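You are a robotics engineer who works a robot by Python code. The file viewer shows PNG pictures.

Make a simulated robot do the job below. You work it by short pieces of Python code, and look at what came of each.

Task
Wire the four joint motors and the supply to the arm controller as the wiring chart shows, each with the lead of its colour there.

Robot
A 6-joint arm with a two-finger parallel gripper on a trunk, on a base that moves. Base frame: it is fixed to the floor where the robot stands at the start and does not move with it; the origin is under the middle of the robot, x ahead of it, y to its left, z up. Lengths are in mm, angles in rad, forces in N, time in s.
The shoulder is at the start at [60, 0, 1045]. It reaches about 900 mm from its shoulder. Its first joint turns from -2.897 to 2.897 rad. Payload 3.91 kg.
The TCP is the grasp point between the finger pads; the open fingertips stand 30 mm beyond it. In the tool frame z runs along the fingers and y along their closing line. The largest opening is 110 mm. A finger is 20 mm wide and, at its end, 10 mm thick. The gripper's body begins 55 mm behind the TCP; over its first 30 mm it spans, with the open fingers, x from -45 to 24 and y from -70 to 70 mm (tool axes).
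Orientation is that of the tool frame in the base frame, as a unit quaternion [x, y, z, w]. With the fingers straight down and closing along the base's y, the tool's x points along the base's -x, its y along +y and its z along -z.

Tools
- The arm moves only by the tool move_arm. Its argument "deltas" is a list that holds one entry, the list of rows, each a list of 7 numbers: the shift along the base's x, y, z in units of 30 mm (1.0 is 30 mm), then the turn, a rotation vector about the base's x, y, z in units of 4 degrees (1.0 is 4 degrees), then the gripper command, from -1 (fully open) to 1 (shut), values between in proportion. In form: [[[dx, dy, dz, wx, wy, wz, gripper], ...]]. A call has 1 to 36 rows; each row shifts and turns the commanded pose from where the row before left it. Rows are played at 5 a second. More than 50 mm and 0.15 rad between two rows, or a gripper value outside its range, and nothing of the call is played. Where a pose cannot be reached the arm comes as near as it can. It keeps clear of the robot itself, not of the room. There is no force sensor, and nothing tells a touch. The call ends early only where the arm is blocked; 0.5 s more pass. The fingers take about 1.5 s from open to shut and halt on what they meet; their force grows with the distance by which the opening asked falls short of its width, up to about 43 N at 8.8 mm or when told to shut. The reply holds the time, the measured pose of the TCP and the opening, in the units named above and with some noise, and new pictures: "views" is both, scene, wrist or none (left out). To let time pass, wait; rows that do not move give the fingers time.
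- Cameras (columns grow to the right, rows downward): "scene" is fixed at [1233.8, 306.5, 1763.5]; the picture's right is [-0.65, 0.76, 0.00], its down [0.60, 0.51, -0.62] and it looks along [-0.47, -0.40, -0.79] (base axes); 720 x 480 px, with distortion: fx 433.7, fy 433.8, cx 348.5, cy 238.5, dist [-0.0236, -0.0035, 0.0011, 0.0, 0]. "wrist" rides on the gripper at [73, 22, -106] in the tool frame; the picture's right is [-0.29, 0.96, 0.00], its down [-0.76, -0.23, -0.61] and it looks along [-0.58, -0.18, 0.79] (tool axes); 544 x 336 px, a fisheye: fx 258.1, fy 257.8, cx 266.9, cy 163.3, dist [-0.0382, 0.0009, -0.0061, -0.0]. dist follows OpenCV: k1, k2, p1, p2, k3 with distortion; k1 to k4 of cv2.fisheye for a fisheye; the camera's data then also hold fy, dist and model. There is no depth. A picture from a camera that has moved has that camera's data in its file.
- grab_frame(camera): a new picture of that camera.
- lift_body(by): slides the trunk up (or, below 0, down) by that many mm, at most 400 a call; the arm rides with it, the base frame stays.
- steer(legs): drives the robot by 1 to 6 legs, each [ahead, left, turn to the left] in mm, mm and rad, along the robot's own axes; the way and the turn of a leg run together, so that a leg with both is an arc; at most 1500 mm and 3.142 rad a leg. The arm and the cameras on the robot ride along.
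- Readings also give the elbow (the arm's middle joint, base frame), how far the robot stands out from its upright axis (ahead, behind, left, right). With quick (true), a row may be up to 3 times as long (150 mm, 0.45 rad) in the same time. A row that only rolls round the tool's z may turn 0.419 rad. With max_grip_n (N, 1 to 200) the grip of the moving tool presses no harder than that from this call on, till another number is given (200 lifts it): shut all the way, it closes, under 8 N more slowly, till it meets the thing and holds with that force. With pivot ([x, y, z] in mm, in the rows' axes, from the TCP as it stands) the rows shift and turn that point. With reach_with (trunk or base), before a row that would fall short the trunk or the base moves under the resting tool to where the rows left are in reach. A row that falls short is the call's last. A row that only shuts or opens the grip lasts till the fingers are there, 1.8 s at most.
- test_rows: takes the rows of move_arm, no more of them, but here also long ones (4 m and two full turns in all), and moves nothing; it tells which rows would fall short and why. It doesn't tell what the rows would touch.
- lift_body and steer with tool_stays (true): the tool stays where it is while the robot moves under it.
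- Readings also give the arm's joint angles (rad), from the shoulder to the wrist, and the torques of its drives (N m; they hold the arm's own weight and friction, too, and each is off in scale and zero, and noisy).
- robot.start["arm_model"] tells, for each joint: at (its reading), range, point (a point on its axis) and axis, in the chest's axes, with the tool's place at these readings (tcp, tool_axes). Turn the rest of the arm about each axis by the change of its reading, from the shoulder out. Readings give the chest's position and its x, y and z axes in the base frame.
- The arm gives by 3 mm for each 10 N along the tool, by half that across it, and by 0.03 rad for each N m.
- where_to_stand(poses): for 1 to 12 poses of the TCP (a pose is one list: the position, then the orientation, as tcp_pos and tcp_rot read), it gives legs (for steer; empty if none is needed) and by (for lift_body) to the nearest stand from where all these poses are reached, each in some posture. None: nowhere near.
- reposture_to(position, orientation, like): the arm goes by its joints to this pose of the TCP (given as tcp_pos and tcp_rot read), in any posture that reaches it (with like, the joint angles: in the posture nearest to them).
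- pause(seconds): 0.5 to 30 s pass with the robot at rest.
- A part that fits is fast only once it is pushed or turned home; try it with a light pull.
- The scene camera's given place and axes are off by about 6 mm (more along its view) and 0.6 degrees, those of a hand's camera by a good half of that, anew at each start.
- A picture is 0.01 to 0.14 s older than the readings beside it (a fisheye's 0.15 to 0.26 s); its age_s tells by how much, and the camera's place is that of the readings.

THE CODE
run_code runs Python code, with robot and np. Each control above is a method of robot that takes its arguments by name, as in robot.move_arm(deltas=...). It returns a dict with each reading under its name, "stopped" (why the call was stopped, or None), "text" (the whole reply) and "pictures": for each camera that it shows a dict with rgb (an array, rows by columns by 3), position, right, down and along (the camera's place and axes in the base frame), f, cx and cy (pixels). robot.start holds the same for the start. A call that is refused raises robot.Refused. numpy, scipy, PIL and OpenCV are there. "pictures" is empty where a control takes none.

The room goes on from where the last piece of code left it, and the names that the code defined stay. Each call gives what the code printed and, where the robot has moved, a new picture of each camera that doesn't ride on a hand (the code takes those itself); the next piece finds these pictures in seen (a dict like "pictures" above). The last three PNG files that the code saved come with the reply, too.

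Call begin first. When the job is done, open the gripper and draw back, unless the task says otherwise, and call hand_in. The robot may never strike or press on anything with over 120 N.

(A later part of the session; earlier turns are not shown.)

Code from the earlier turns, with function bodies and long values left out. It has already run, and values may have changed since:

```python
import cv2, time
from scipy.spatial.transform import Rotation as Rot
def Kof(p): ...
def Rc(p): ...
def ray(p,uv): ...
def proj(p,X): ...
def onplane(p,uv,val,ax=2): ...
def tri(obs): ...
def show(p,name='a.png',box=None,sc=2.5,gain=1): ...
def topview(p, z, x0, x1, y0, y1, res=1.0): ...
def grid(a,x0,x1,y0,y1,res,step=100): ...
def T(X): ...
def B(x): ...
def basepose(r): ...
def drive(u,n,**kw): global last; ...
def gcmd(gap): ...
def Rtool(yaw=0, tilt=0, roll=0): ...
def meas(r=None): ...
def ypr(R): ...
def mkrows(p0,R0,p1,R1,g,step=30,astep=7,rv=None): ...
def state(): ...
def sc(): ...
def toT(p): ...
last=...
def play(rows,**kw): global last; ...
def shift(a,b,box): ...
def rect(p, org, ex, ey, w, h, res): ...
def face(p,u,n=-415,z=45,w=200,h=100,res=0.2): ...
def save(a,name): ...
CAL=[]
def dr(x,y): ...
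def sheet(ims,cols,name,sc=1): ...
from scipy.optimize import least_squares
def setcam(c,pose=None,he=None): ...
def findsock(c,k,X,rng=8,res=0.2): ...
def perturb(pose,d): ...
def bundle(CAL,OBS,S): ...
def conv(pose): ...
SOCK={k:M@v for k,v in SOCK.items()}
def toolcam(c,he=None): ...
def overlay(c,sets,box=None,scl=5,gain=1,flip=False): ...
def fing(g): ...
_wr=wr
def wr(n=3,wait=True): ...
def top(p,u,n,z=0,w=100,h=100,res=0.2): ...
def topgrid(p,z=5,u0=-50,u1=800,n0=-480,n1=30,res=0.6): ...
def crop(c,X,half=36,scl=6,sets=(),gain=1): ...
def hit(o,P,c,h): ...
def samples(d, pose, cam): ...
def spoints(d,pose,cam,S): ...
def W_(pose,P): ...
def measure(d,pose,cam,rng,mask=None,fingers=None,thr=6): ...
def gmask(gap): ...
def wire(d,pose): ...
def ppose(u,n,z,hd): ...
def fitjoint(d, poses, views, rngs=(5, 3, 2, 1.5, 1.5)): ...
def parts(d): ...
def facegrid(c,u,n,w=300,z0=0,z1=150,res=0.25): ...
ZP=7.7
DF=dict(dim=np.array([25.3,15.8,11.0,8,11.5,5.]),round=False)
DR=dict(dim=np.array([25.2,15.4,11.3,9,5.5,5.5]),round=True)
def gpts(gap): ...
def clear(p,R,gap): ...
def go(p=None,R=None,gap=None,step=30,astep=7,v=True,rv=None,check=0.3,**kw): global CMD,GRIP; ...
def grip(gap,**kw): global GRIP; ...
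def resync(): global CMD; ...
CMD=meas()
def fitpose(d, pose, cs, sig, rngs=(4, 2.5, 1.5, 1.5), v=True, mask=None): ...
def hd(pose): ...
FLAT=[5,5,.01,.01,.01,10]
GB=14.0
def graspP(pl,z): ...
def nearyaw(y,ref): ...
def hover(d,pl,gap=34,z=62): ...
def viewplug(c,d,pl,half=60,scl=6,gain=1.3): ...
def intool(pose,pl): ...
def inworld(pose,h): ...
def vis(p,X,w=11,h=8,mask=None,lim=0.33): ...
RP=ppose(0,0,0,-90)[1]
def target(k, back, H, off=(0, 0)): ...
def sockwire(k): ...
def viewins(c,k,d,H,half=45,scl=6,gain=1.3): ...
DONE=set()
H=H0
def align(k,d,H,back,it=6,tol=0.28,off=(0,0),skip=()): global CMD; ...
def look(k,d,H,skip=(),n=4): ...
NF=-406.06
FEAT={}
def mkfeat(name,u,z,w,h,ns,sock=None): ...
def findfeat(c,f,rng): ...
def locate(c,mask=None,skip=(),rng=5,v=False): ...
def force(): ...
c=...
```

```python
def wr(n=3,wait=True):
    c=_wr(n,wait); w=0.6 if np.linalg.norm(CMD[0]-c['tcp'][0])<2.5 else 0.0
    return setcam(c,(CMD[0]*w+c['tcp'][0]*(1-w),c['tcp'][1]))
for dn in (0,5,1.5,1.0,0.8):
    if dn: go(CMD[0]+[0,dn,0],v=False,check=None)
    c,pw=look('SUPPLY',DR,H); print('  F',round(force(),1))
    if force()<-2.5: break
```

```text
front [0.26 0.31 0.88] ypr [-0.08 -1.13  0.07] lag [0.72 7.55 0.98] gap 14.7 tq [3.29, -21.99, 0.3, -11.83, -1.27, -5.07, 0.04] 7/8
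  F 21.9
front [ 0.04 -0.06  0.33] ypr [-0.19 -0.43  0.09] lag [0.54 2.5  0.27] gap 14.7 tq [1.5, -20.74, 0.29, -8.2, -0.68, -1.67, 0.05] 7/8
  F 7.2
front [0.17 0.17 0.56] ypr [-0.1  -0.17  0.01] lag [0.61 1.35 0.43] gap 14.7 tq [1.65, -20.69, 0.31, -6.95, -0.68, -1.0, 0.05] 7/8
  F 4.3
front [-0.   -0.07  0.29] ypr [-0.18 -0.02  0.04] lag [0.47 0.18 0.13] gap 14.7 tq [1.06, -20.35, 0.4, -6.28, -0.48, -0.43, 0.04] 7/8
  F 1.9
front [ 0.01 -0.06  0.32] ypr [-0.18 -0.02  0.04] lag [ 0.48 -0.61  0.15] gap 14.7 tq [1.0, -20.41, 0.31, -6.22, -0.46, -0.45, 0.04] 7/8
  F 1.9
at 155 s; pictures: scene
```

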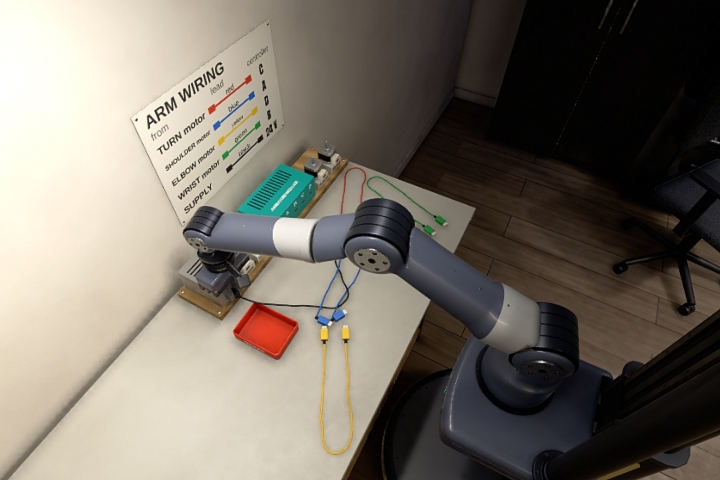

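```python
for dn in (1,0.8,0.8):
    go(CMD[0]+[0,dn,0],v=False,check=None); c,pw=look('SUPPLY',DR,H); print('  F',round(force(),1))
    if force()<-2.5: break
go(CMD[0]+[0,-5,0],v=False,check=None,step=2); c,pw=look('SUPPLY',DR,H); print('  F',round(force(),1))
go(CMD[0]+[0,2.5,0],v=False,check=None); c,pw=look('SUPPLY',DR,H); print('  F',round(force(),1))
grip(26); DONE.add('SUPPLY')
go(CMD[0]+[0,1,30],check=None,step=10); 
go(CMD[0]+[0,25,15],Rtool(0,0)); c=locate(wr(),v=True); 
def seated(k,d): return ppose(*SOCK[k],-90)
save(viewplug(c,DR,seated('SUPPLY',DR),45,6),'a.png')
```

```text
front [0.2  0.33 0.64] ypr [-0.1   0.42 -0.03] lag [ 0.62 -1.03  0.36] gap 14.7 tq [0.36, -21.66, 0.38, -4.87, -0.22, 0.97, 0.06] 7/8
  F -4.2
front [0.22 0.25 0.63] ypr [-0.11 -0.42  0.06] lag [0.68 3.51 0.56] gap 14.7 tq [1.78, -21.54, 0.32, -8.15, -0.65, -1.57, 0.01] 7/8
  F 6.8
front [0.32 0.37 0.84] ypr [-0.1  -0.08 -0.04] lag [0.73 1.28 0.69] gap 14.7 tq [0.83, -20.54, 0.34, -6.84, -0.42, -0.94, 0.05] 7/8
  F 4.1
gap 25.6
t 160.2 tcp [ 569.19 -391.38  108.6 ] ypr [-0.02 -0.16 -0.02] gap 25.6 err [ 0.5   0.71 -0.85] q [-0.201, 1.079, 0.0, 0.616, 0.0, 1.45, 0.22]
t 160.9 tcp [ 569.06 -368.69  124.3 ] ypr [-0.02 -0.    0.  ] gap 25.6 err [ 0.37 -1.6  -0.15] q [-0.209, 0.981, 0.0, 0.754, 0.0, 1.407, 0.229]
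[-0.29  0.41 -0.67 -0.01 -0.01 -0.03] {'V': 0.16, 'SHOULDER': 0.04, 'LA': 0.07, 'L24': 0.09, 'LV': 0.06, 'LLY': 0.02, 'mSHOULDER': 0.03}
at 161 s; pictures: scene, a.png
```

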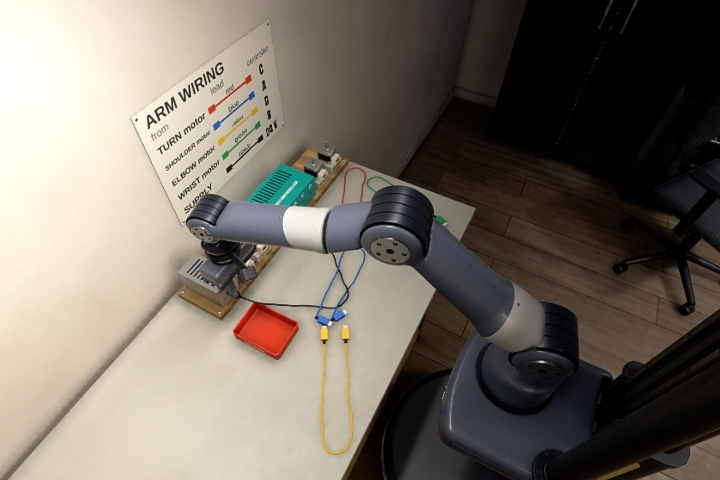

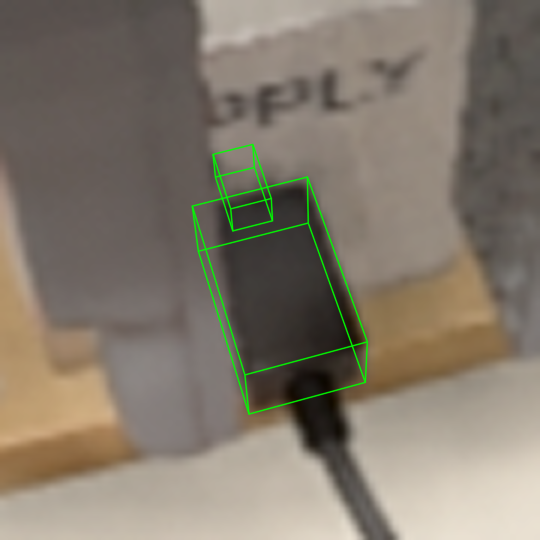

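```python
go([400,-330,260],Rtool(0,0),gap=100); c=locate(wr(),v=True); OV=c
save(topgrid(c,z=9,u0=0,u1=700,n0=-450,n1=0,res=0.5),'a.png')
```

```text
t 163.4 tcp [ 399.22 -330.26  260.1 ] ypr [-0.02 -0.07 -0.09] gap 100.0 err [-0.78 -0.26  0.1 ] q [0.073, 0.738, 0.0, 0.777, 0.003, 1.627, -0.056]
[ 0.7  -0.92 -0.01 -0.02 -0.02  0.01] {'L24': 0.08, 'LV': 0.11}
at 164 s; pictures: scene, a.png
```

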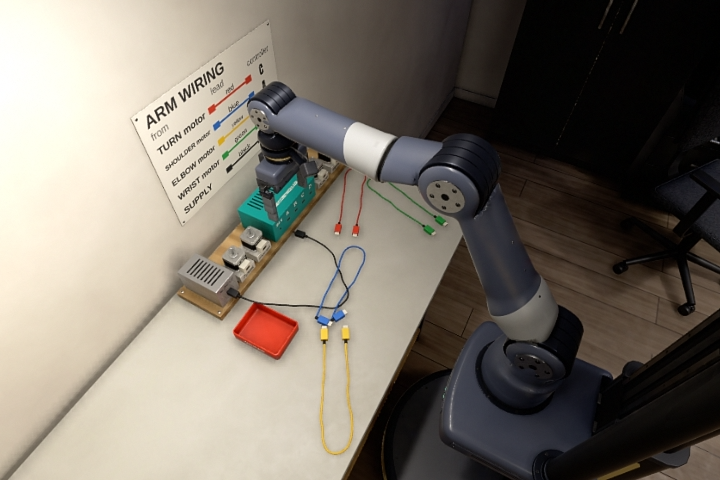

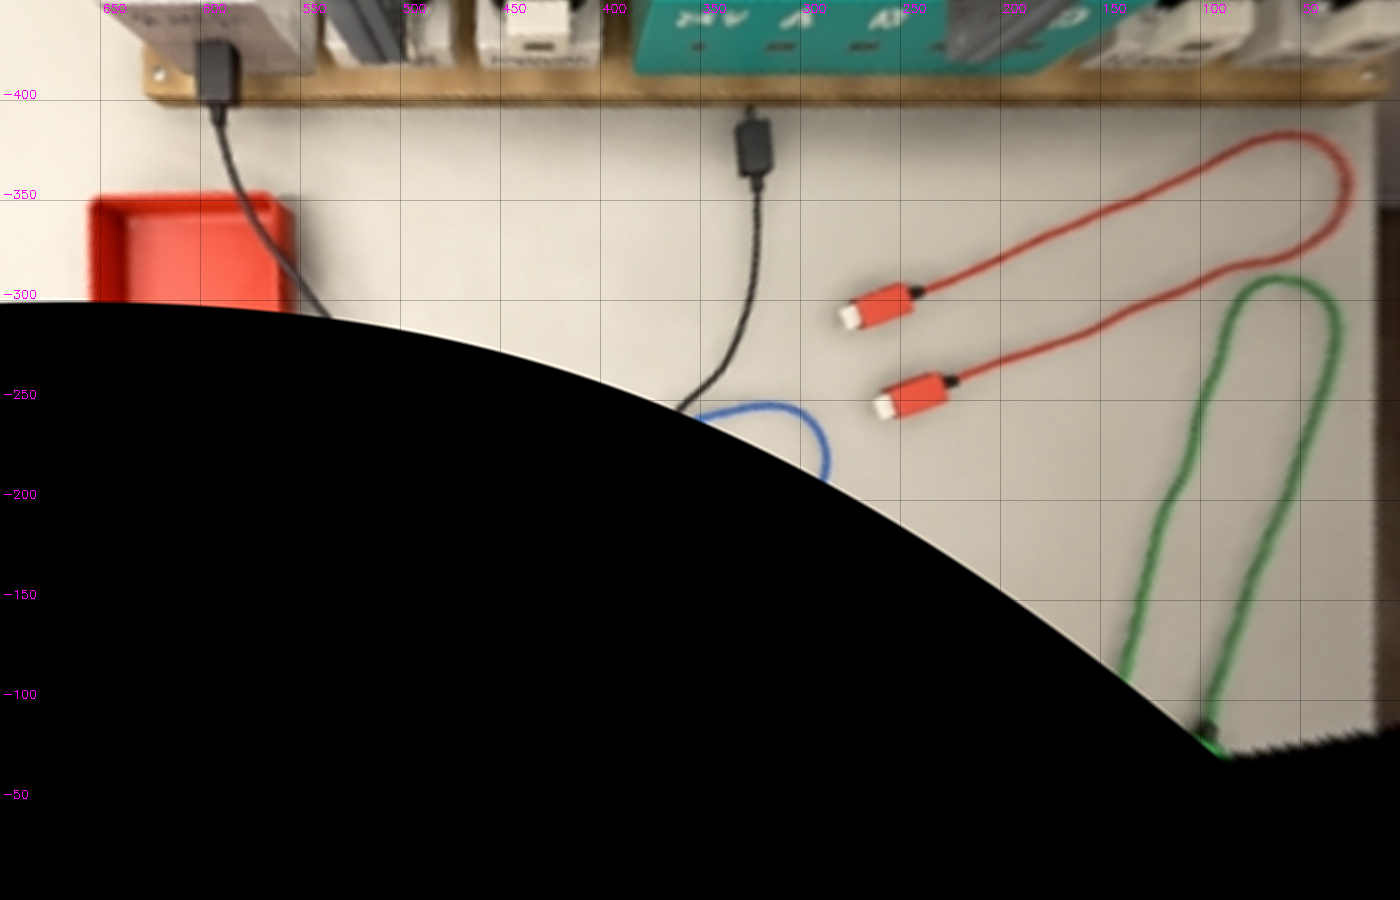

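```python
def gpose(pl,tilt=0,up=0):
    R=Rtool(hd(pl)+90,tilt); t=np.radians(tilt)
    zt=30-(ZP-3.6-9.5*np.sin(abs(t)))/np.cos(t)
    P=W_(pl,np.array([-GB,0,0])); P[2]=ZP
    return P-R[:,2]*zt+[0,0,up],R
def hover(d,pl,tilt=0,gap=34,up=28,rv=None):
    p,R=gpose(pl,tilt,up)
    go([p[0],p[1],max(p[2]+30,min(CMD[0][2],150))],R,gap=gap,v=False,rv=rv); go(p,R,v=False,step=20)
    c=wr(); pl=fitpose(d,pl,[c],FLAT); print('plug',pl[0],hd(pl)); return pl,c
pl=fitpose(DR,ppose(324.5,-389,ZP,-86),[OV],FLAT,rngs=(3,2,1.5)); print(pl[0],hd(pl))
print(clear(*gpose(pl,13),34))
pl,c1=hover(DR,pl,13); c1=locate(c1,v=True); pl=fitpose(DR,pl,[c1],FLAT); print(pl[0],hd(pl),c1['pose'][0]-CMD[0])
save(viewplug(c1,DR,pl),'a.png')
```

```text
fit [-0.31 -0.61 -0.   -0.   -0.    1.73] med 0.1 57
[ 323.87 -388.73    7.7 ] -84.27334283626256
('table', np.float64(1.4875244728280705))
fit [ 0.92 -1.63 -0.   -0.   -0.   -0.55] med 0.18 51
plug [ 322.34 -389.81    7.7 ] -84.81959162353346
[ 1.61  1.08  0.06  0.05  0.08 -0.01] {'WRIST': 0.03, 'ELBOW': 0.03, 'D': 0.06, 'TURN': 0.04, 'bWRIST': 0.21, 'mWRIST': 0.07, 'bELBOW': 0.11, 'mELBOW': 0.1, 'bSHOULDER': 0.08, 'bTURN': 0.01, 'mTURN': 0.06}
fit [-0.91  1.57 -0.   -0.   -0.    0.05] med 0.19 51
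[ 323.82 -388.76    7.7 ] -84.7735580230933 [-0.68  0.02 -1.71]
at 167 s; pictures: scene, a.png
```

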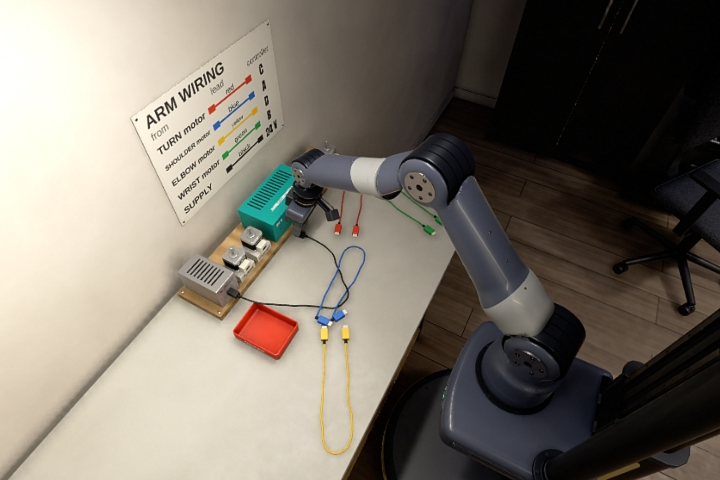

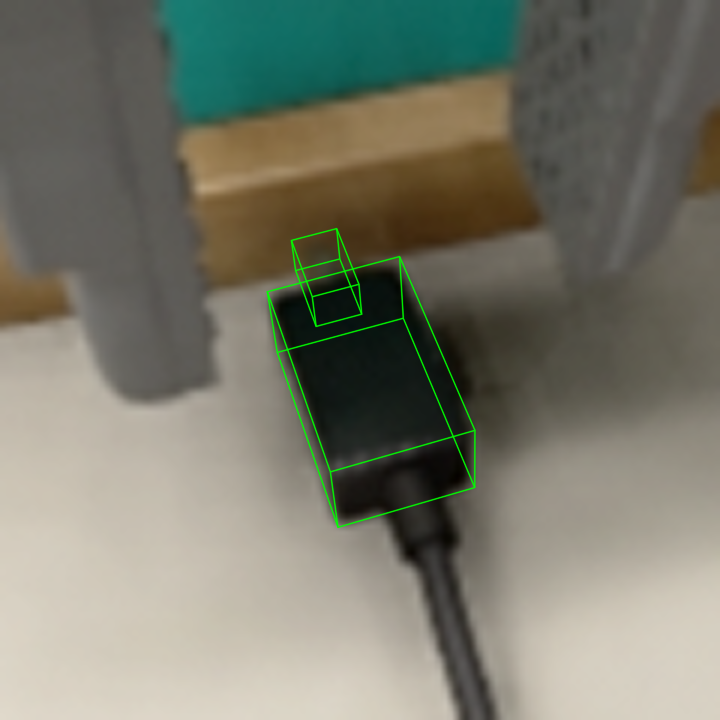

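```python
def sync(c,w=0.75):
    global CMD
    if c.get('used'): CMD=(CMD[0]+w*(c['pose'][0]-CMD[0]),CMD[1])
sync(c1)
go(*gpose(pl,13,8),step=10,v=False); c=locate(wr(),v=True); print(c['pose'][0]-CMD[0]); sync(c)
go(*gpose(pl,13,0),step=4); c0=locate(wr(),v=True); print(c0['pose'][0]-CMD[0]); pl2=fitpose(DR,pl,[c0],FLAT,rngs=(1.5,1.5))
fitpose(DR,pl,[c0],[5,5,5,.01,.01,10],rngs=(1.5,1.5))
grip(0); c1=locate(wr(),v=True); H=intool(c1['pose'],pl); print(H,last['joint torques'])
H=(np.array([H[0][0],0,H[0][2]]),intool(gpose(pl,13),pl)[1])
go(CMD[0]+[0,6,3],step=5,v=False); go(CMD[0]+[0,15,40],step=10); c2=wr()
sheet([viewplug(c,DR,inworld(c['pose'],H),45,5,1.7) for c in (c0,c1,c2)],3,'a.png')
```

```text
[ 0.3  -0.43  0.34  0.04 -0.04 -0.01] {'WRIST': 0.03, 'ELBOW': 0.01, 'TURN': 0.03, 'bWRIST': 0.22, 'mWRIST': 0.09, 'bELBOW': 0.1, 'mELBOW': 0.08, 'bTURN': 0.03, 'mTURN': 0.05}
[ 0.41 -0.17  0.55]
t 169.5 tcp [ 321.89 -368.66   34.5 ] ypr [ 5.08 12.98 -0.06] gap 33.9 err [-0.09 -0.11 -0.47] q [0.222, 0.962, 0.0, 1.1, 0.087, 0.866, -0.342]
[-0.49 -0.5  -0.13  0.04 -0.04 -0.04] {'WRIST': 0.04, 'ELBOW': 0.03, 'TURN': 0.03, 'bWRIST': 0.11, 'mWRIST': 0.09, 'bELBOW': 0.11, 'mELBOW': 0.08, 'bTURN': 0.03, 'mTURN': 0.05}
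[-0.48 -0.55 -0.27]
fit [-0.19  0.33  0.    0.    0.   -0.42] med 0.14 49
fit [ 1.98 -0.23 -2.14 -0.    0.    0.23] med 0.13 45
gap 14.6
[ 0.06 -0.17 -0.12  0.05 -0.04 -0.04] {'WRIST': 0.04, 'ELBOW': 0.03, 'TURN': 0.02, 'bWRIST': 0.13, 'mWRIST': 0.08, 'bELBOW': 0.12, 'mELBOW': 0.12, 'bTURN': 0.04, 'mTURN': 0.05}
(array([-13.42,  -0.02,  31.03]), array([[-0.97,  0.  , -0.22],
       [ 0.  ,  1.  ,  0.  ],
       [ 0.22,  0.  , -0.97]])) [-0.29, -20.41, 0.34, -6.22, 0.07, -0.2, 0.02]
t 173.6 tcp [ 321.41 -349.16   78.2 ] ypr [ 5.08 12.98 -0.06] gap 14.6 err [-0.57 -1.61  0.23] q [0.229, 0.846, 0.0, 1.171, 0.086, 0.911, -0.346]
at 174 s; pictures: scene, a.png
```

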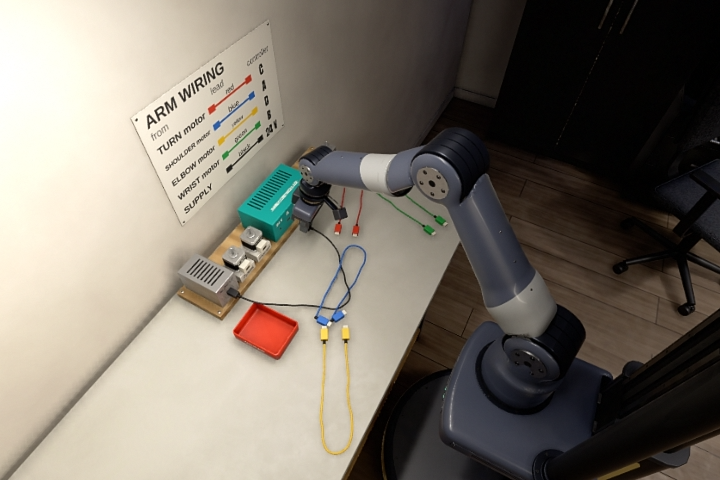

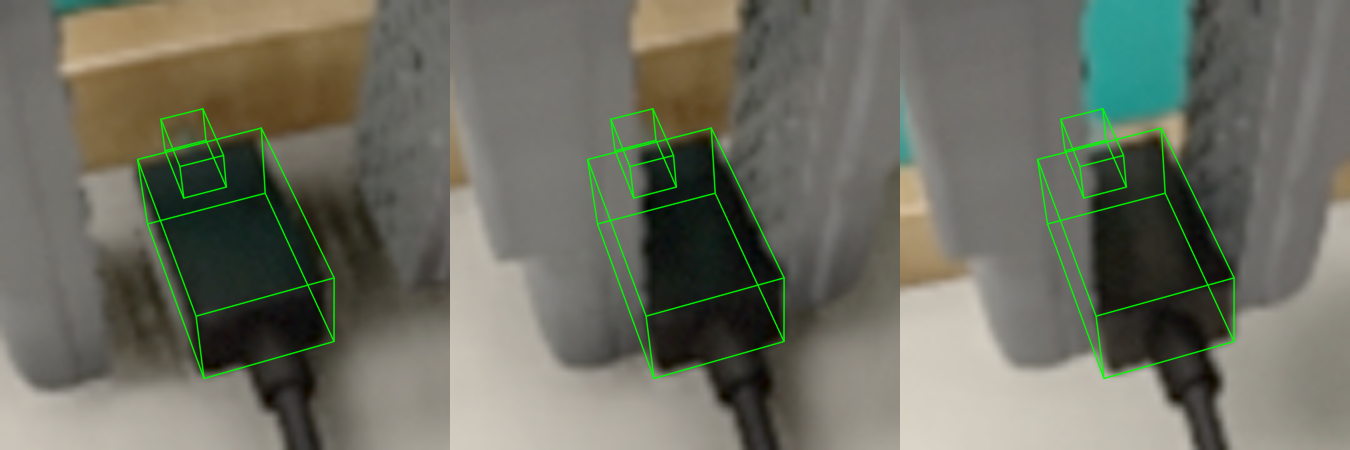

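```python
def approach(k,d,H,back=30,rv=None,high=25):
    p,R=target(k,back,H)
    go([*CMD[0][:2],max(CMD[0][2],p[2]+high)],v=False,step=15)
    go(p+[0,0,high],R,step=20,astep=6,v=False,rv=rv); go(p,R,step=10,v=False)
    c,pw=look(k,d,H); sync(c); return c
def prealign(k,d,H,off=(0,0)):
    b=d['dim'][3]+2.5; go(*target(k,b+2,H,off),step=5,v=False)
    return align(k,d,H,b,off=off,tol=0.35,it=5)
def push(k,d,H,fmax=19):
    global CMD
    for i in range(14):
        go(CMD[0]+[0,-(2.0 if force()<12 else 1.5),0],v=False,check=None); c,pw=look(k,d,H,n=2); fr=pw[0][1]-SOCK[k][1]; F=force(); print('   F',round(F,1))
        if fr>d['dim'][3]-2.0 and F>9: print('not entering'); return c,False
        if F>fmax: break
    return c,fr<0.9
c=approach('V',DR,H); c,pw=prealign('V',DR,H); a=viewins(c,'V',DR,H,45,5)
c,ok=push('V',DR,H); print(ok); save(np.vstack([a,viewins(c,'V',DR,H,45,5)]),'a.png')
```

```text
front [-0.43 29.76 -0.55] ypr [-0.04 13.04 -0.09] lag [-0.46 -0.23 -0.56] gap 14.6 tq [-0.43, -19.65, 0.28, -6.52, 0.06, -0.18, 0.02] 10/10
front [ 0.32 13.22 -0.  ] ypr [-0.04 13.04 -0.08] lag [ 0.29 -0.26 -0.02] gap 14.6 tq [-0.34, -20.3, 0.33, -6.55, 0.06, -0.23, 0.01] 10/10
front [-0.36 11.72  0.07] ypr [-0.05 13.04 -0.08] lag [-0.4   0.05  0.07] gap 14.6 tq [-0.44, -20.12, 0.34, -6.59, 0.06, -0.24, 0.01] 12/12
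front [ 0.24 12.1   0.17] ypr [-0.02 13.04 -0.09] lag [0.26 0.37 0.11] gap 14.6 tq [-0.38, -20.05, 0.27, -6.66, 0.06, -0.24, 0.01] 12/12
tip error [0.23 3.1  0.18]
front [0.08 9.67 0.24] ypr [-0.04 13.05 -0.08] lag [-0.14 -0.42  0.06] gap 14.6 tq [-0.35, -20.27, 0.29, -6.47, 0.05, -0.23, 0.01] 11/12
   F 1.0
front [0.18 8.03 0.04] ypr [-0.   12.95 -0.12] lag [-0.07 -0.11 -0.09] gap 14.6 tq [-0.08, -20.68, 0.3, -7.96, 0.01, -0.8, 0.02] 11/12
   F 3.5
front [0.17 6.91 0.04] ypr [ 0.   12.94 -0.12] lag [-0.09  0.76 -0.09] gap 14.6 tq [-0.22, -20.89, 0.29, -8.16, 0.04, -1.16, 0.03] 11/12
   F 5.0
front [0.2  5.59 0.06] ypr [ 0.   12.72 -0.11] lag [-0.05  1.35  0.  ] gap 14.6 tq [-0.4, -21.07, 0.31, -9.02, 0.12, -1.76, 0.04] 13/13
   F 7.6
front [0.16 4.91 0.11] ypr [ 0.05 12.56 -0.17] lag [-0.14  2.58  0.11] gap 14.6 tq [-0.03, -21.17, 0.32, -9.74, 0.04, -2.24, 0.05] 15/15
   F 9.7
front [0.19 4.01 0.14] ypr [ 0.01 12.31 -0.12] lag [-0.07  3.57  0.23] gap 14.6 tq [-0.78, -21.42, 0.29, -10.57, 0.27, -2.82, 0.03] 15/15
   F 12.2
front [0.17 1.21 0.12] ypr [ 0.01 12.41 -0.12] lag [-0.09  2.31  0.17] gap 14.6 tq [-0.57, -21.65, 0.34, -10.04, 0.2, -2.37, 0.01] 15/15
   F 10.3
front [ 0.16 -0.16  0.13] ypr [-0.02 12.33 -0.09] lag [-0.08  2.91  0.2 ] gap 14.6 tq [-1.1, -22.09, 0.3, -10.6, 0.37, -2.75, 0.01] 14/15
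   F 11.9
front [ 0.16 -0.18  0.13] ypr [ 0.03 12.21 -0.13] lag [-0.11  4.83  0.25] gap 14.6 tq [-0.49, -22.14, 0.32, -12.17, 0.24, -3.77, 0.0] 14/15
   F 16.3
front [ 0.16 -0.17  0.15] ypr [-0.02 11.9  -0.13] lag [-0.1   6.19  0.37] gap 14.6 tq [-1.7, -22.28, 0.3, -13.29, 0.55, -4.58, 0.02] 14/14
   F 19.8
True
at 191 s; pictures: scene, a.png
```

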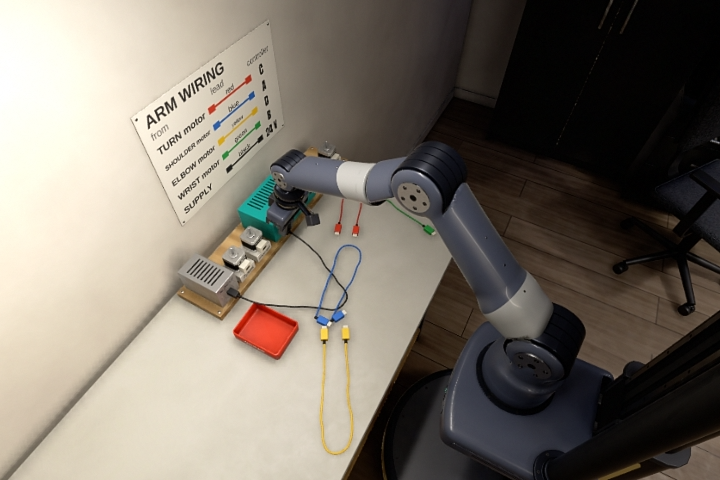

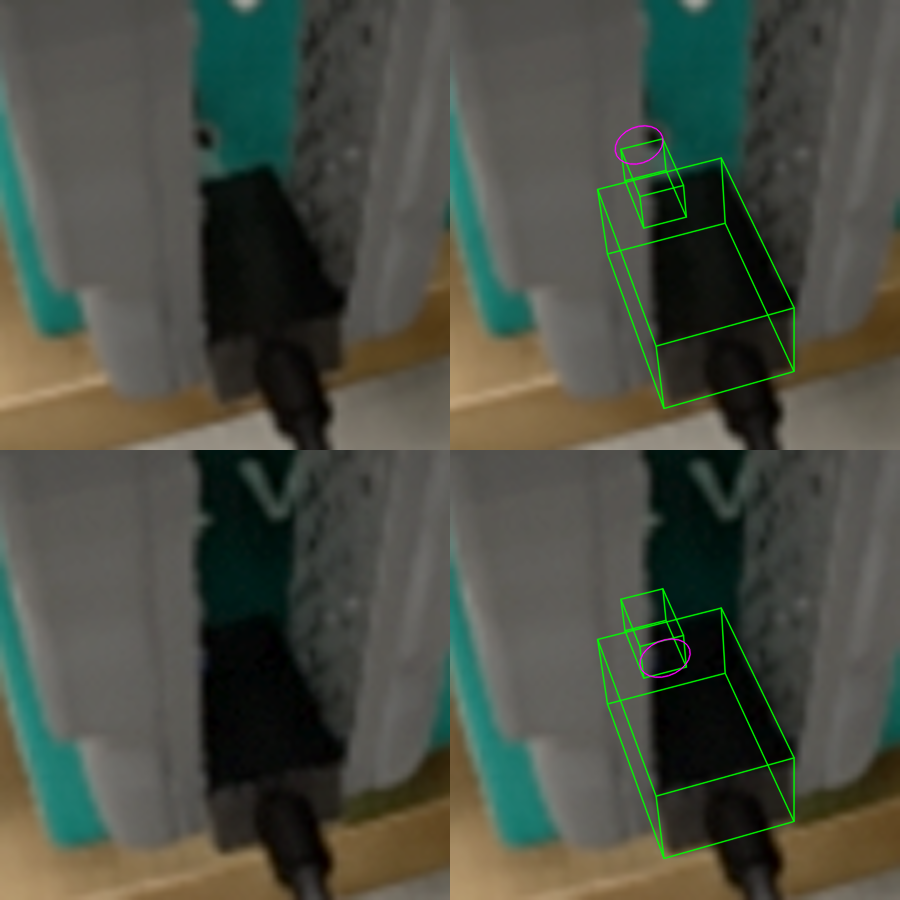

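```python
def release(k,d,H,opn=25):
    global CMD
    t0=ypr(RP@H[1].T)[1]; F0=np.sin(np.radians(t0))*4.4
    go(CMD[0]+[0,(force()-F0)/3.2,0],v=False,check=None,step=3)
    for i in range(5):
        c,pw=look(k,d,H,n=2); F=force()-F0; print('   F',round(F,1))
        if F<-1.8: break
        go(CMD[0]+[0,0.9,0],v=False,check=None)
    held=pw[0][1]-SOCK[k][1]
    go(CMD[0]+[0,-5.5,0],v=False,check=None,step=2); c,pw=look(k,d,H,n=2); print('   F',round(force()-F0,1))
    go(CMD[0]+[0,max(0,(force()-F0-2)/3.2),0],v=False,check=None); c,pw=look(k,d,H,n=2); print('   F',round(force()-F0,1))
    grip(opn); DONE.add(k)
    go(CMD[0]+[0,1,25],check=None,step=8,v=False); go(CMD[0]+[-8,22,20],Rtool(0,t0),v=False); c=locate(wr()); sync(c)
    st=ppose(*SOCK[k],-90); print('under pull',round(held,2)); fitpose(d,st,[c],[3,1,.01,.01,.01,3],rngs=(2,1.5))
    return viewplug(c,d,st,45,6)
save(release('V',DR,H),'a.png')
go([420,-210,190],Rtool(0,0),gap=100); OV=locate(wr(4))
def tg(c,u,n,w=300,h=200,res=.25,z=9): return topgrid(c,z,int(u-w/2),int(u+w/2),int(n-h/2),int(n+h/2),res)
save(tg(OV,420,-200,340,220),'b.png')
```

```text
front [ 0.17 -0.18  0.11] ypr [ 0.01 12.62 -0.1 ] lag [-0.09  0.64  0.08] gap 14.6 tq [-0.23, -21.5, 0.32, -9.5, 0.12, -1.87, 0.01] 14/15
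   F 7.1
front [ 0.2  -0.19  0.08] ypr [-0.01 12.85 -0.1 ] lag [-0.05 -0.16 -0.03] gap 14.6 tq [-0.56, -21.28, 0.31, -7.92, 0.08, -1.06, 0.03] 14/15
   F 3.6
front [ 0.17 -0.18  0.07] ypr [-0.   13.01 -0.1 ] lag [-0.07 -0.97 -0.09] gap 14.6 tq [-0.01, -21.1, 0.34, -7.18, -0.03, -0.56, 0.02] 14/15
   F 1.4
front [ 0.17 -0.15  0.06] ypr [-0.02 13.33 -0.08] lag [-0.06 -1.69 -0.21] gap 14.6 tq [-0.12, -21.09, 0.35, -5.81, -0.01, 0.35, 0.03] 14/15
   F -2.5
front [ 0.17 -0.17  0.12] ypr [-0.02 12.31 -0.11] lag [-0.08  3.3   0.21] gap 14.6 tq [-0.81, -22.05, 0.27, -10.72, 0.31, -2.87, 0.0] 14/15
   F 11.4
front [ 0.15 -0.17  0.1 ] ypr [-0.03 12.73 -0.08] lag [-0.08  0.56  0.04] gap 14.6 tq [-0.72, -21.12, 0.39, -8.23, 0.22, -1.02, 0.02] 14/15
   F 3.4
gap 24.6
under pull -0.15
fit [ 0.55 -0.44 -0.   -0.   -0.   -0.67] med 0.1 35
t 201.9 tcp [ 419.39 -209.44  190.  ] ypr [-0.02 -0.    0.  ] gap 100.0 err [-0.61  0.56  0.  ] q [0.047, 0.442, 0.0, 1.447, 0.002, 1.253, -0.028]
at 202 s; pictures: scene, a.png, b.png
```

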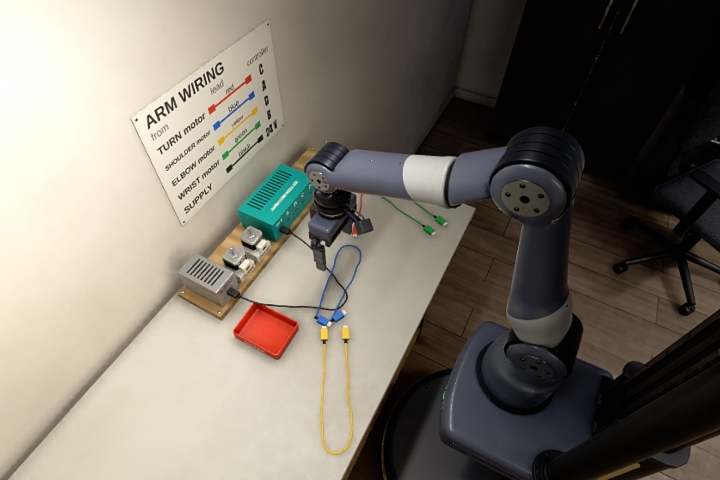

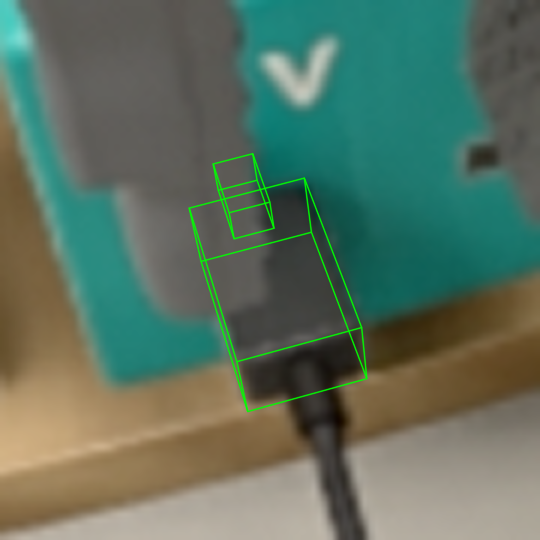

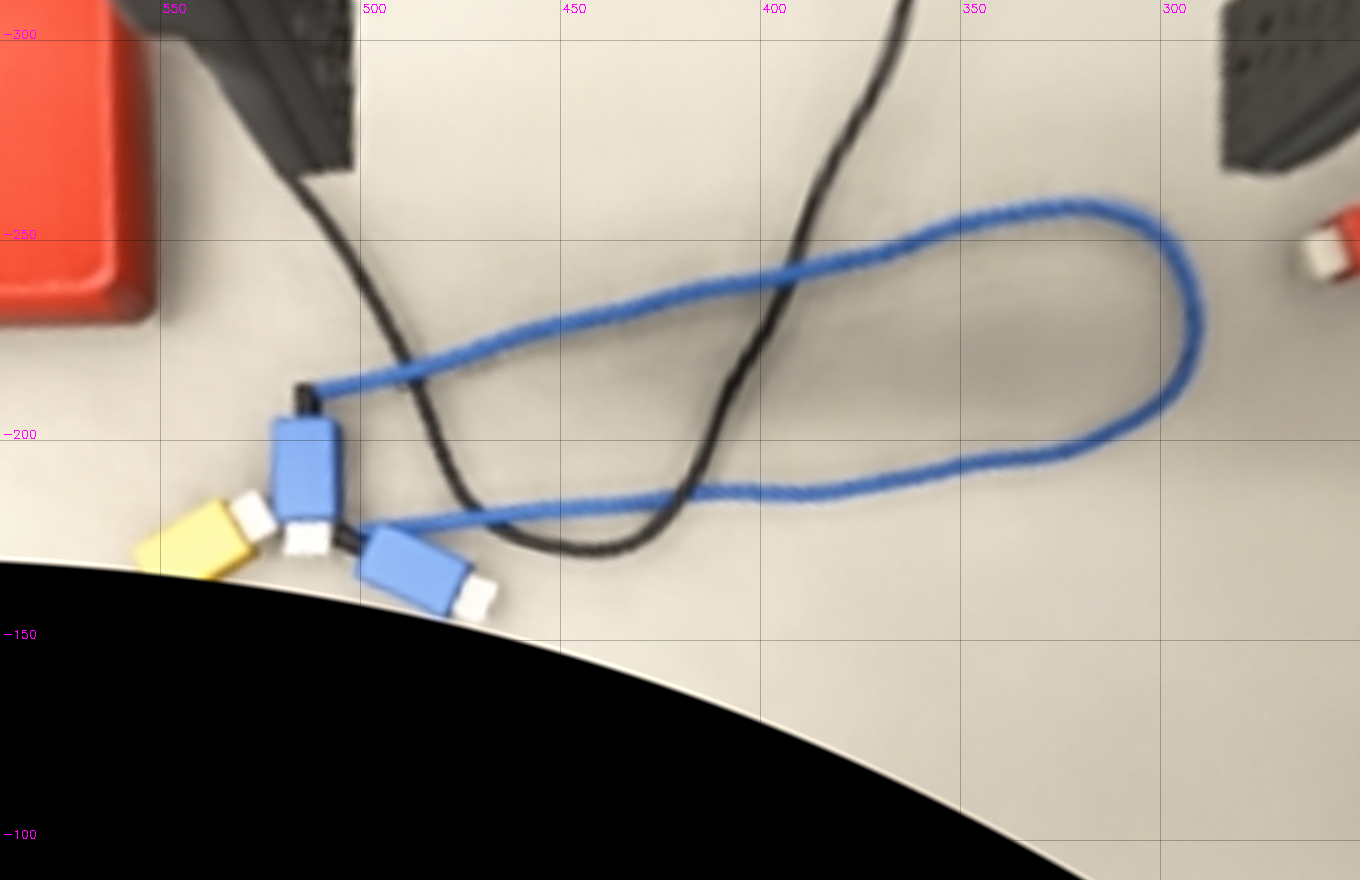

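```python
AM=robot.start['arm_model']
def fk(q):
    p=np.array(AM['tcp'],float); R=np.array(AM['tool_axes'],float).T
    for j in range(6,-1,-1):
        a=np.array(AM['axis'][j],float)
        if not a.any(): continue
        Q=Rot.from_rotvec(a/np.linalg.norm(a)*(q[j]-AM['at'][j])).as_matrix(); o=np.array(AM['point'][j]); p=o+Q@(p-o); R=Q@R
    return p,R
Fk=np.array([fk(c['q'])[0] for c in CAL]); Tr=np.array([c['fit'][0] for c in CAL])
r_,_=Rot.align_vectors(Tr-Tr.mean(0),Fk-Fk.mean(0)); res=Tr-Tr.mean(0)-r_.apply(Fk-Fk.mean(0)); print(res.std(0),r_.as_euler('ZYX',degrees=True))
print(np.array([c['fit'][0]-c['tcp'][0] for c in CAL]).std(0),np.array([c['fit'][0]-c['cmd'][0] for c in CAL]).std(0))
go([330,-300,200],Rtool(0,0),gap=34,v=False)
drive(370,288); CMD=meas()
go([450,-325,70],Rtool(0,10)); c=locate(wr(),v=True); sync(c,1)
go([450,-335,40],Rtool(0,0)); c=locate(wr(),v=True); sync(c)
for z in (36,34,33,32,31,30):
    go([450,-335,z],v=False,check=None,step=3); c=locate(wr()); print(z,c['pose'][0],c['used'],meas()[0],last['joint torques'],fk(last['joint angles'])[0])
go([450,-335,70],check=None)
```

```text
[0.51 0.36 0.4 ] [-89.08   0.18  -0.06]
[0.53 0.57 0.54] [0.45 0.44 0.57]
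base [370.18 288.6 ] -89.05582183199279 None
t 207.2 tcp [ 450.35 -326.9    69.1 ] ypr [-0.07  9.86  0.1 ] gap 33.7 err [ 0.35 -1.9  -0.9 ] q [-0.134, 0.813, 0.0, 1.258, -0.031, 0.899, 0.169]
t 208.5 tcp [ 448.08 -335.42   41.  ] ypr [-0.02 -0.41  0.04] gap 33.7 err [-1.92 -0.42  1.  ] q [-0.12, 0.962, 0.0, 1.063, 0.002, 1.124, 0.136]
[ 0.24 -0.63 -0.47  0.   -0.07 -0.01] {'D': 0.02, 'LD': 0.05, 'LSU': 0.01}
36 [ 449.71 -335.03   35.73] 3/3 [ 449.34 -334.25   35.3 ] [-0.38, -20.65, 0.27, -6.07, 0.03, 0.04, 0.01] [ 623.76   69.44 -150.16]
34 [ 449.8  -335.16   33.78] 3/3 [ 449.63 -335.33   33.7 ] [-0.33, -20.72, 0.31, -6.08, 0.04, 0.05, 0.01] [ 623.97   69.47 -152.44]
33 [ 449.79 -335.28   32.44] 3/3 [ 449.38 -335.07   32.2 ] [-0.38, -20.65, 0.29, -6.04, 0.03, 0.04, 0.01] [ 624.03   69.47 -153.01]
32 [ 449.16 -335.14   31.88] 3/3 [ 449.48 -335.09   31.8 ] [-0.36, -19.94, 0.29, -5.72, 0.05, -0.02, 0.0] [ 624.13   69.48 -154.15]
31 [ 449.17 -335.06   31.94] 3/3 [ 449.5  -334.99   31.7 ] [-0.36, -18.45, 0.32, -5.15, 0.08, -0.16, 0.01] [ 624.54   69.53 -154.15]
30 [ 449.18 -334.99   31.99] 3/3 [ 449.5  -334.99   31.7 ] [-0.34, -17.39, 0.32, -4.73, 0.04, -0.26, 0.02] [ 624.54   69.53 -154.15]
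t 215.9 tcp [ 450.15 -334.82   70.  ] ypr [ 0.14 -0.23 -0.11] gap 33.7 err [0.15 0.18 0.  ] q [-0.122, 0.915, 0.0, 1.047, 0.002, 1.182, 0.136]
at 216 s; pictures: scene
```

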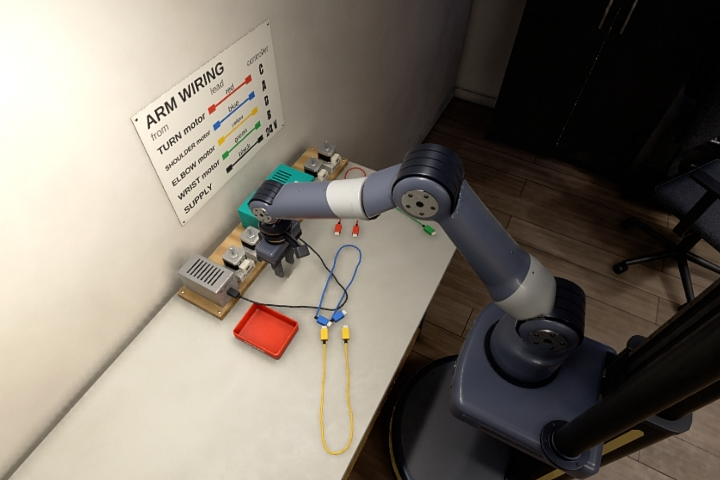

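```python
go([450,-330,120],v=False); go([505,-175,110],Rtool(-20,0),gap=90); OV=wr(4)
save(tg(OV,510,-160,200,140,.16,13),'a.png')
```

```text
t 218.4 tcp [ 507.4  -172.22  108.9 ] ypr [-19.82   0.06  -0.25] gap 90.1 err [ 2.4   2.78 -1.1 ] q [-0.307, 0.517, 0.0, 1.611, 0.002, 1.011, 0.668]
at 219 s; pictures: scene, a.png
```

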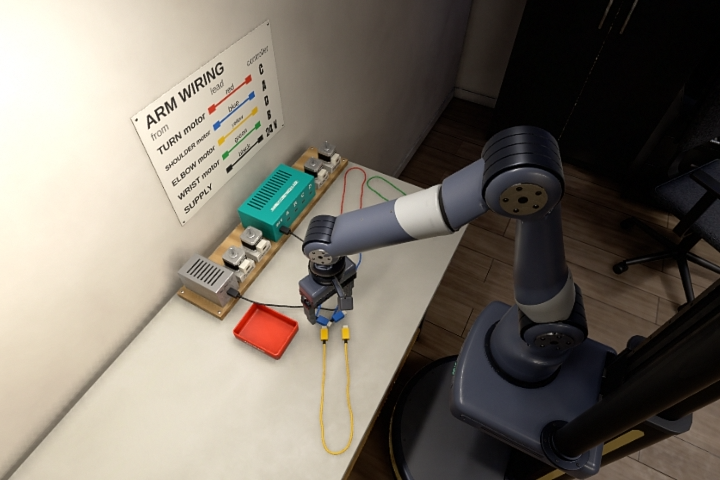

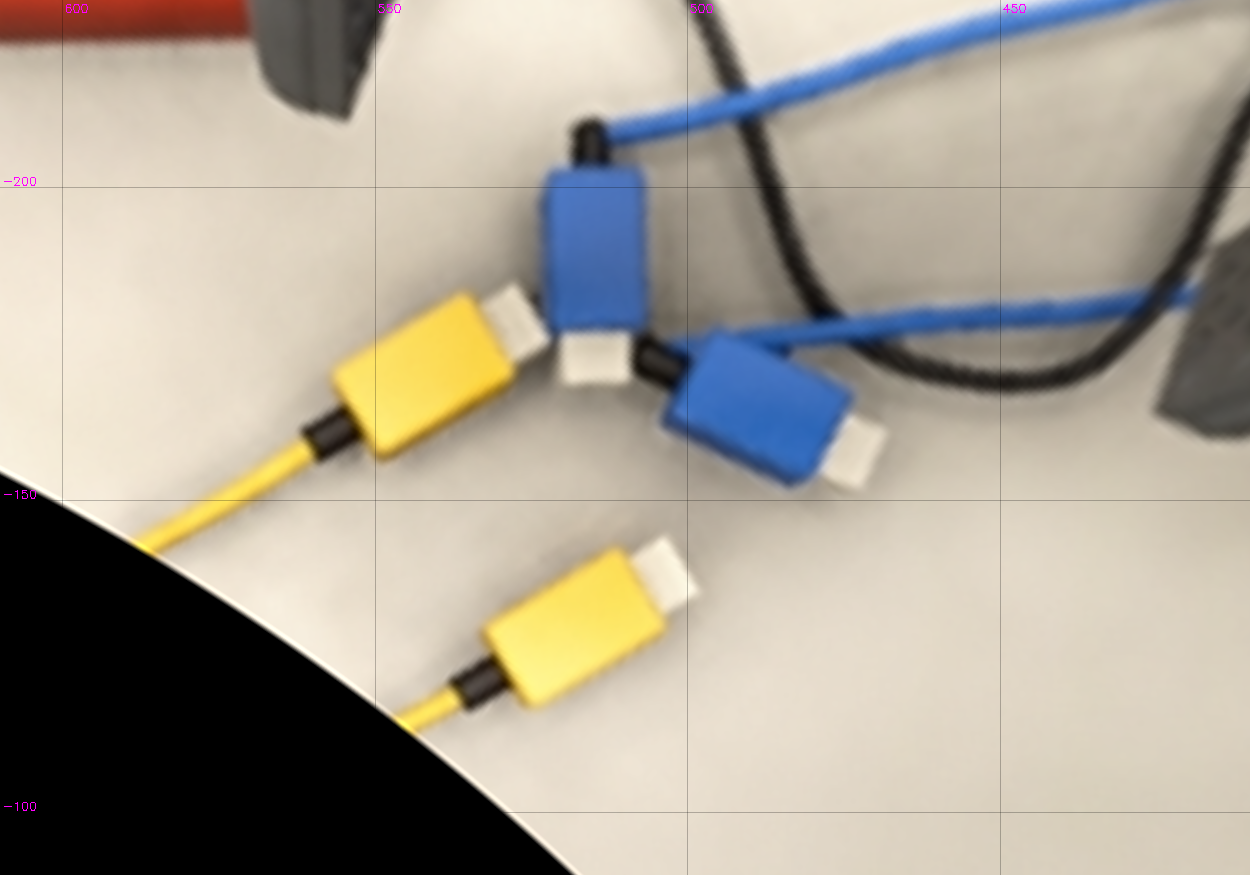

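```python
def wrc(n=3):
    c=_wr(n,True); return setcam(c,(CMD[0]*0.85+c['tcp'][0]*0.15,c['tcp'][1]))
def fingerprint(pl,gap):
    return [W_(pl,np.array([[-GB+a,s*(gap/2+b),-4] for a,b in((-10,0),(10,0),(10,10),(-10,10),(-10,0))])) for s in(1,-1)]
def hover(d,pl,gap=30,up=30,rv=None,tilt=0):
    p,R=gpose(pl,tilt,up)
    go([p[0],p[1],max(p[2]+30,min(CMD[0][2],150))],R,gap=gap,v=False,rv=rv); go(p,R,v=False,step=20)
    c=wrc(); pl=fitpose(d,pl,[c],FLAT); print('plug',pl[0],hd(pl),'q',last['joint angles'],'read-cmd',c['tcp'][0]-CMD[0])
    return pl,crop(c,W_(pl,np.array([-12,0,0])),65,5,[(c,wire(d,pl),(0,255,0)),(c,fingerprint(pl,gap),(255,0,255))],1.2)
def touchdown():
    global CMD
    t0=np.mean([last['joint torques'][1]]+[robot.pause(seconds=0.5)['joint torques'][1] for _ in range(1)])
    for i in range(9):
        go(CMD[0]+[0,0,-1.0],v=False,check=None); dt=last['joint torques'][1]-t0
        if dt>0.9: break
    print('touch at',CMD[0][2],'read',meas()[0][2],'dt',round(dt,2))
    return dt>0.9 and abs(meas()[0][2]-31.9)<2.2
def pick(d,pl):
    global CMD
    go(*gpose(pl,0,13),v=False,step=10); c=wrc(); pl=fitpose(d,pl,[c],FLAT,rngs=(2.5,1.5,1.5))
    go(*gpose(pl,0,2.5),v=False,step=4)
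    if not touchdown(): raise RuntimeError('no proper touch')
    c0=_wr(3,True); c0=setcam(c0,(np.array([*CMD[0][:2],31.9]),c0['tcp'][1])); pl=fitpose(d,pl,[c0],FLAT,rngs=(2.5,1.5,1.5))
    Hh=intool(c0['pose'],pl); print('before closing',Hh[0])
    grip(0); Hh=(np.array([Hh[0][0],0,Hh[0][2]]),np.diag([-1.,1,-1]))
    CMD=(np.array([*CMD[0][:2],31.0]),CMD[1])
    go(CMD[0]+[0,0,18],step=6,v=False); c1=wrc(4)
    pw=fitpose(d,inworld(c1['pose'],Hh),[c1],[1,.3,.01,.01,.01,.01],rngs=(1.5,1.5))
    return Hh,np.hstack([viewplug(c,d,inworld(c['pose'],Hh),45,5,1.3) for c in (c0,c1)])
pl=fitpose(DF,ppose(531.6,-176.9,ZP,-147),[OV],FLAT,rngs=(2,1.5)); print(pl[0],hd(pl))
pl,a=hover(DF,pl,28); save(a,'a.png')
```

```text
fit [ 0.55 -0.1  -0.   -0.    0.   -1.92] med 0.15 54
[ 531.08 -177.12    7.7 ] -148.92085540336782
fit [ 3.38  1.42 -0.   -0.   -0.    0.79] med 0.2 51
plug [ 528.92 -180.08    7.7 ] -148.1301577166091 q [-0.394, 0.621, 0.0, 1.618, -0.002, 0.902, 1.436] read-cmd [0.81 1.8  0.2 ]
at 222 s; pictures: scene, a.png
```

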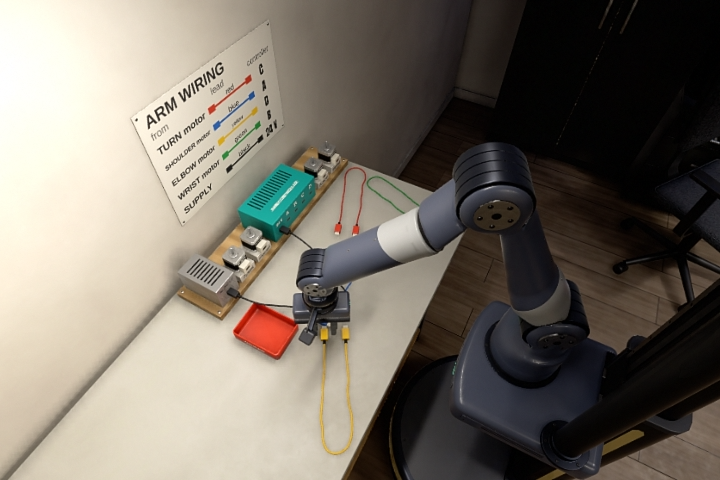

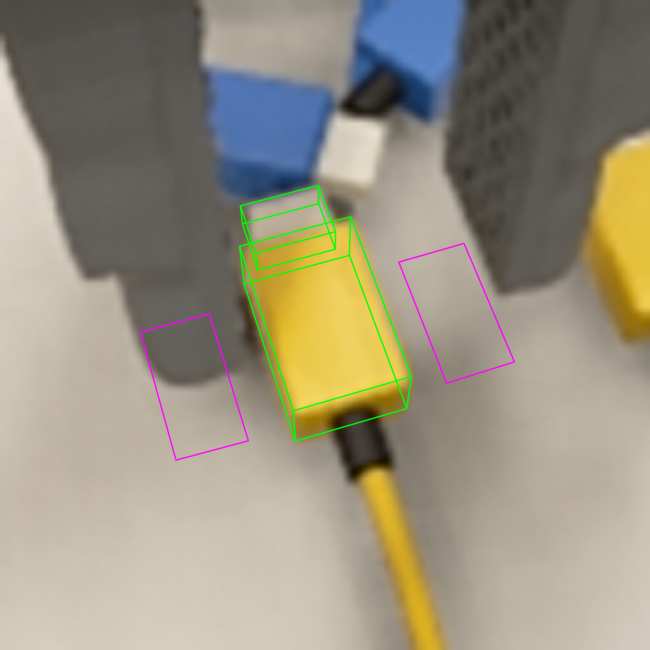

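```python
H,a=pick(DF,pl); save(a,'a.png'); print(H[0])
def put(pl,H,opn=28):
    R=pl[1]@H[1].T; p=pl[0]-R@H[0]
    go([p[0],p[1],CMD[0][2]],R,step=15,v=False); go([p[0],p[1],32.6],step=5,v=False,check=None); grip(opn); go(CMD[0]+[0,0,45],step=12,check=None)
pw=inworld(CMD,H); boot=W_(pw,np.array([-34,0,0])); h2=-75
Rn=ppose(0,0,0,h2)[1]; fr=boot+[4,0,0]+Rn@[34,0,0]
put(ppose(fr[0],fr[1],ZP,h2),H); YA=ppose(fr[0],fr[1],ZP,h2)
go([505,-175,110],Rtool(-20,0),gap=90); OV=wrc(4)
save(tg(OV,510,-160,200,140,.16,13),'b.png')
```

```text
fit [-0.97 -0.82 -0.   -0.   -0.   -0.49] med 0.17 57
touch at 31.099999999999994 read 31.299999999999955 dt 2.49
fit [-0.29  0.08  0.    0.   -0.    0.29] med 0.12 57
before closing [-13.62   0.11  24.25]
gap 14.5
Traceback (most recent call last):
  File "code45", line 2, in <module>
    H,a=pick(DF,pl); save(a,'a.png'); print(H[0])
        ~~~~^^^^^^^
  File "code44", line 28, in pick
    go(CMD[0]+[0,0,18],step=6,v=False); c1=wrc(4)
    ~~^^^^^^^^^^^^^^^^^^^^^^^^^^^^^^^^
  File "code24", line 21, in go
    if check is not None and d<check: raise RuntimeError(f'too near {k} {d:.1f} at {f:.2f}')
                                      ^^^^^^^^^^^^^^^^^^^^^^^^^^^^^^^^^^^^^^^^^^^^^^^^^^^^^^
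RuntimeError: too near table 0.3 at 0.07
at 229 s; pictures: scene
```

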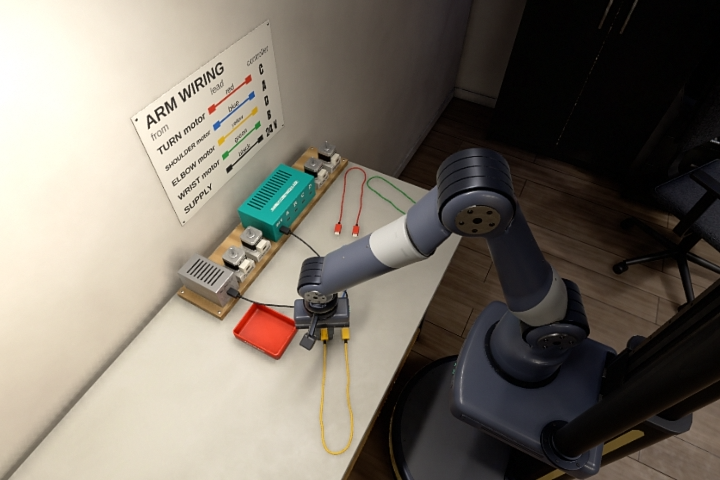

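```python
def pick(d,pl):
    global CMD,Hh
    go(*gpose(pl,0,13),v=False,step=10); c=wrc(); pl=fitpose(d,pl,[c],FLAT,rngs=(2.5,1.5,1.5))
    go(*gpose(pl,0,2.5),v=False,step=4)
    if not touchdown(): raise RuntimeError('no proper touch')
    c0=_wr(3,True); c0=setcam(c0,(np.array([*CMD[0][:2],31.9]),c0['tcp'][1])); pl=fitpose(d,pl,[c0],FLAT,rngs=(2.5,1.5,1.5))
    Hh=intool(c0['pose'],pl); print('before closing',Hh[0])
    grip(0); Hh=(np.array([Hh[0][0],0,Hh[0][2]]),np.diag([-1.,1,-1]))
    CMD=(np.array([*CMD[0][:2],31.0]),CMD[1])
    go(CMD[0]+[0,0,18],step=6,v=False,check=None); c1=wrc(4)
    pw=fitpose(d,inworld(c1['pose'],Hh),[c1],[1,.3,.01,.01,.01,.01],rngs=(1.5,1.5))
    return Hh,np.hstack([viewplug(c,d,inworld(c['pose'],Hh),45,5,1.3) for c in (c0,c1)])
def put(pl,H,opn=28):
    R=pl[1]@H[1].T; p=pl[0]-R@H[0]
    go([p[0],p[1],CMD[0][2]],R,step=15,v=False); go([p[0],p[1],32.6],step=5,v=False,check=None); grip(opn); go(CMD[0]+[0,0,45],step=12,check=None)
H=(np.array([-13.62,0,24.25]),np.diag([-1.,1,-1]))
go(CMD[0]+[0,0,18],step=6,v=False,check=None); c1=wrc(4); save(viewplug(c1,DF,inworld(c1['pose'],H),45,6),'a.png')
pw=inworld(CMD,H); boot=W_(pw,np.array([-34,0,0])); h2=-75
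Rn=ppose(0,0,0,h2)[1]; fr=boot+[4,0,0]+Rn@[34,0,0]
put(ppose(fr[0],fr[1],ZP,h2),H); YA=ppose(fr[0],fr[1],ZP,h2)
go([505,-175,110],Rtool(-20,0),gap=90); OV=wrc(4)
save(tg(OV,510,-160,200,140,.16,13),'b.png')
```

```text
gap 27.4
t 236.2 tcp [ 566.8  -180.26   77.6 ] ypr [15.03 -0.1   0.06] gap 28.3 err [-1.14  0.39  0.  ] q [-0.433, 0.637, 0.0, 1.534, 0.0, 0.97, 0.185]
t 237.7 tcp [ 504.18 -173.5   108.1 ] ypr [-19.98  -0.24   0.1 ] gap 89.7 err [-0.82  1.5  -1.9 ] q [-0.302, 0.52, 0.0, 1.606, 0.003, 1.018, 0.665]
at 238 s; pictures: scene, a.png, b.png
```

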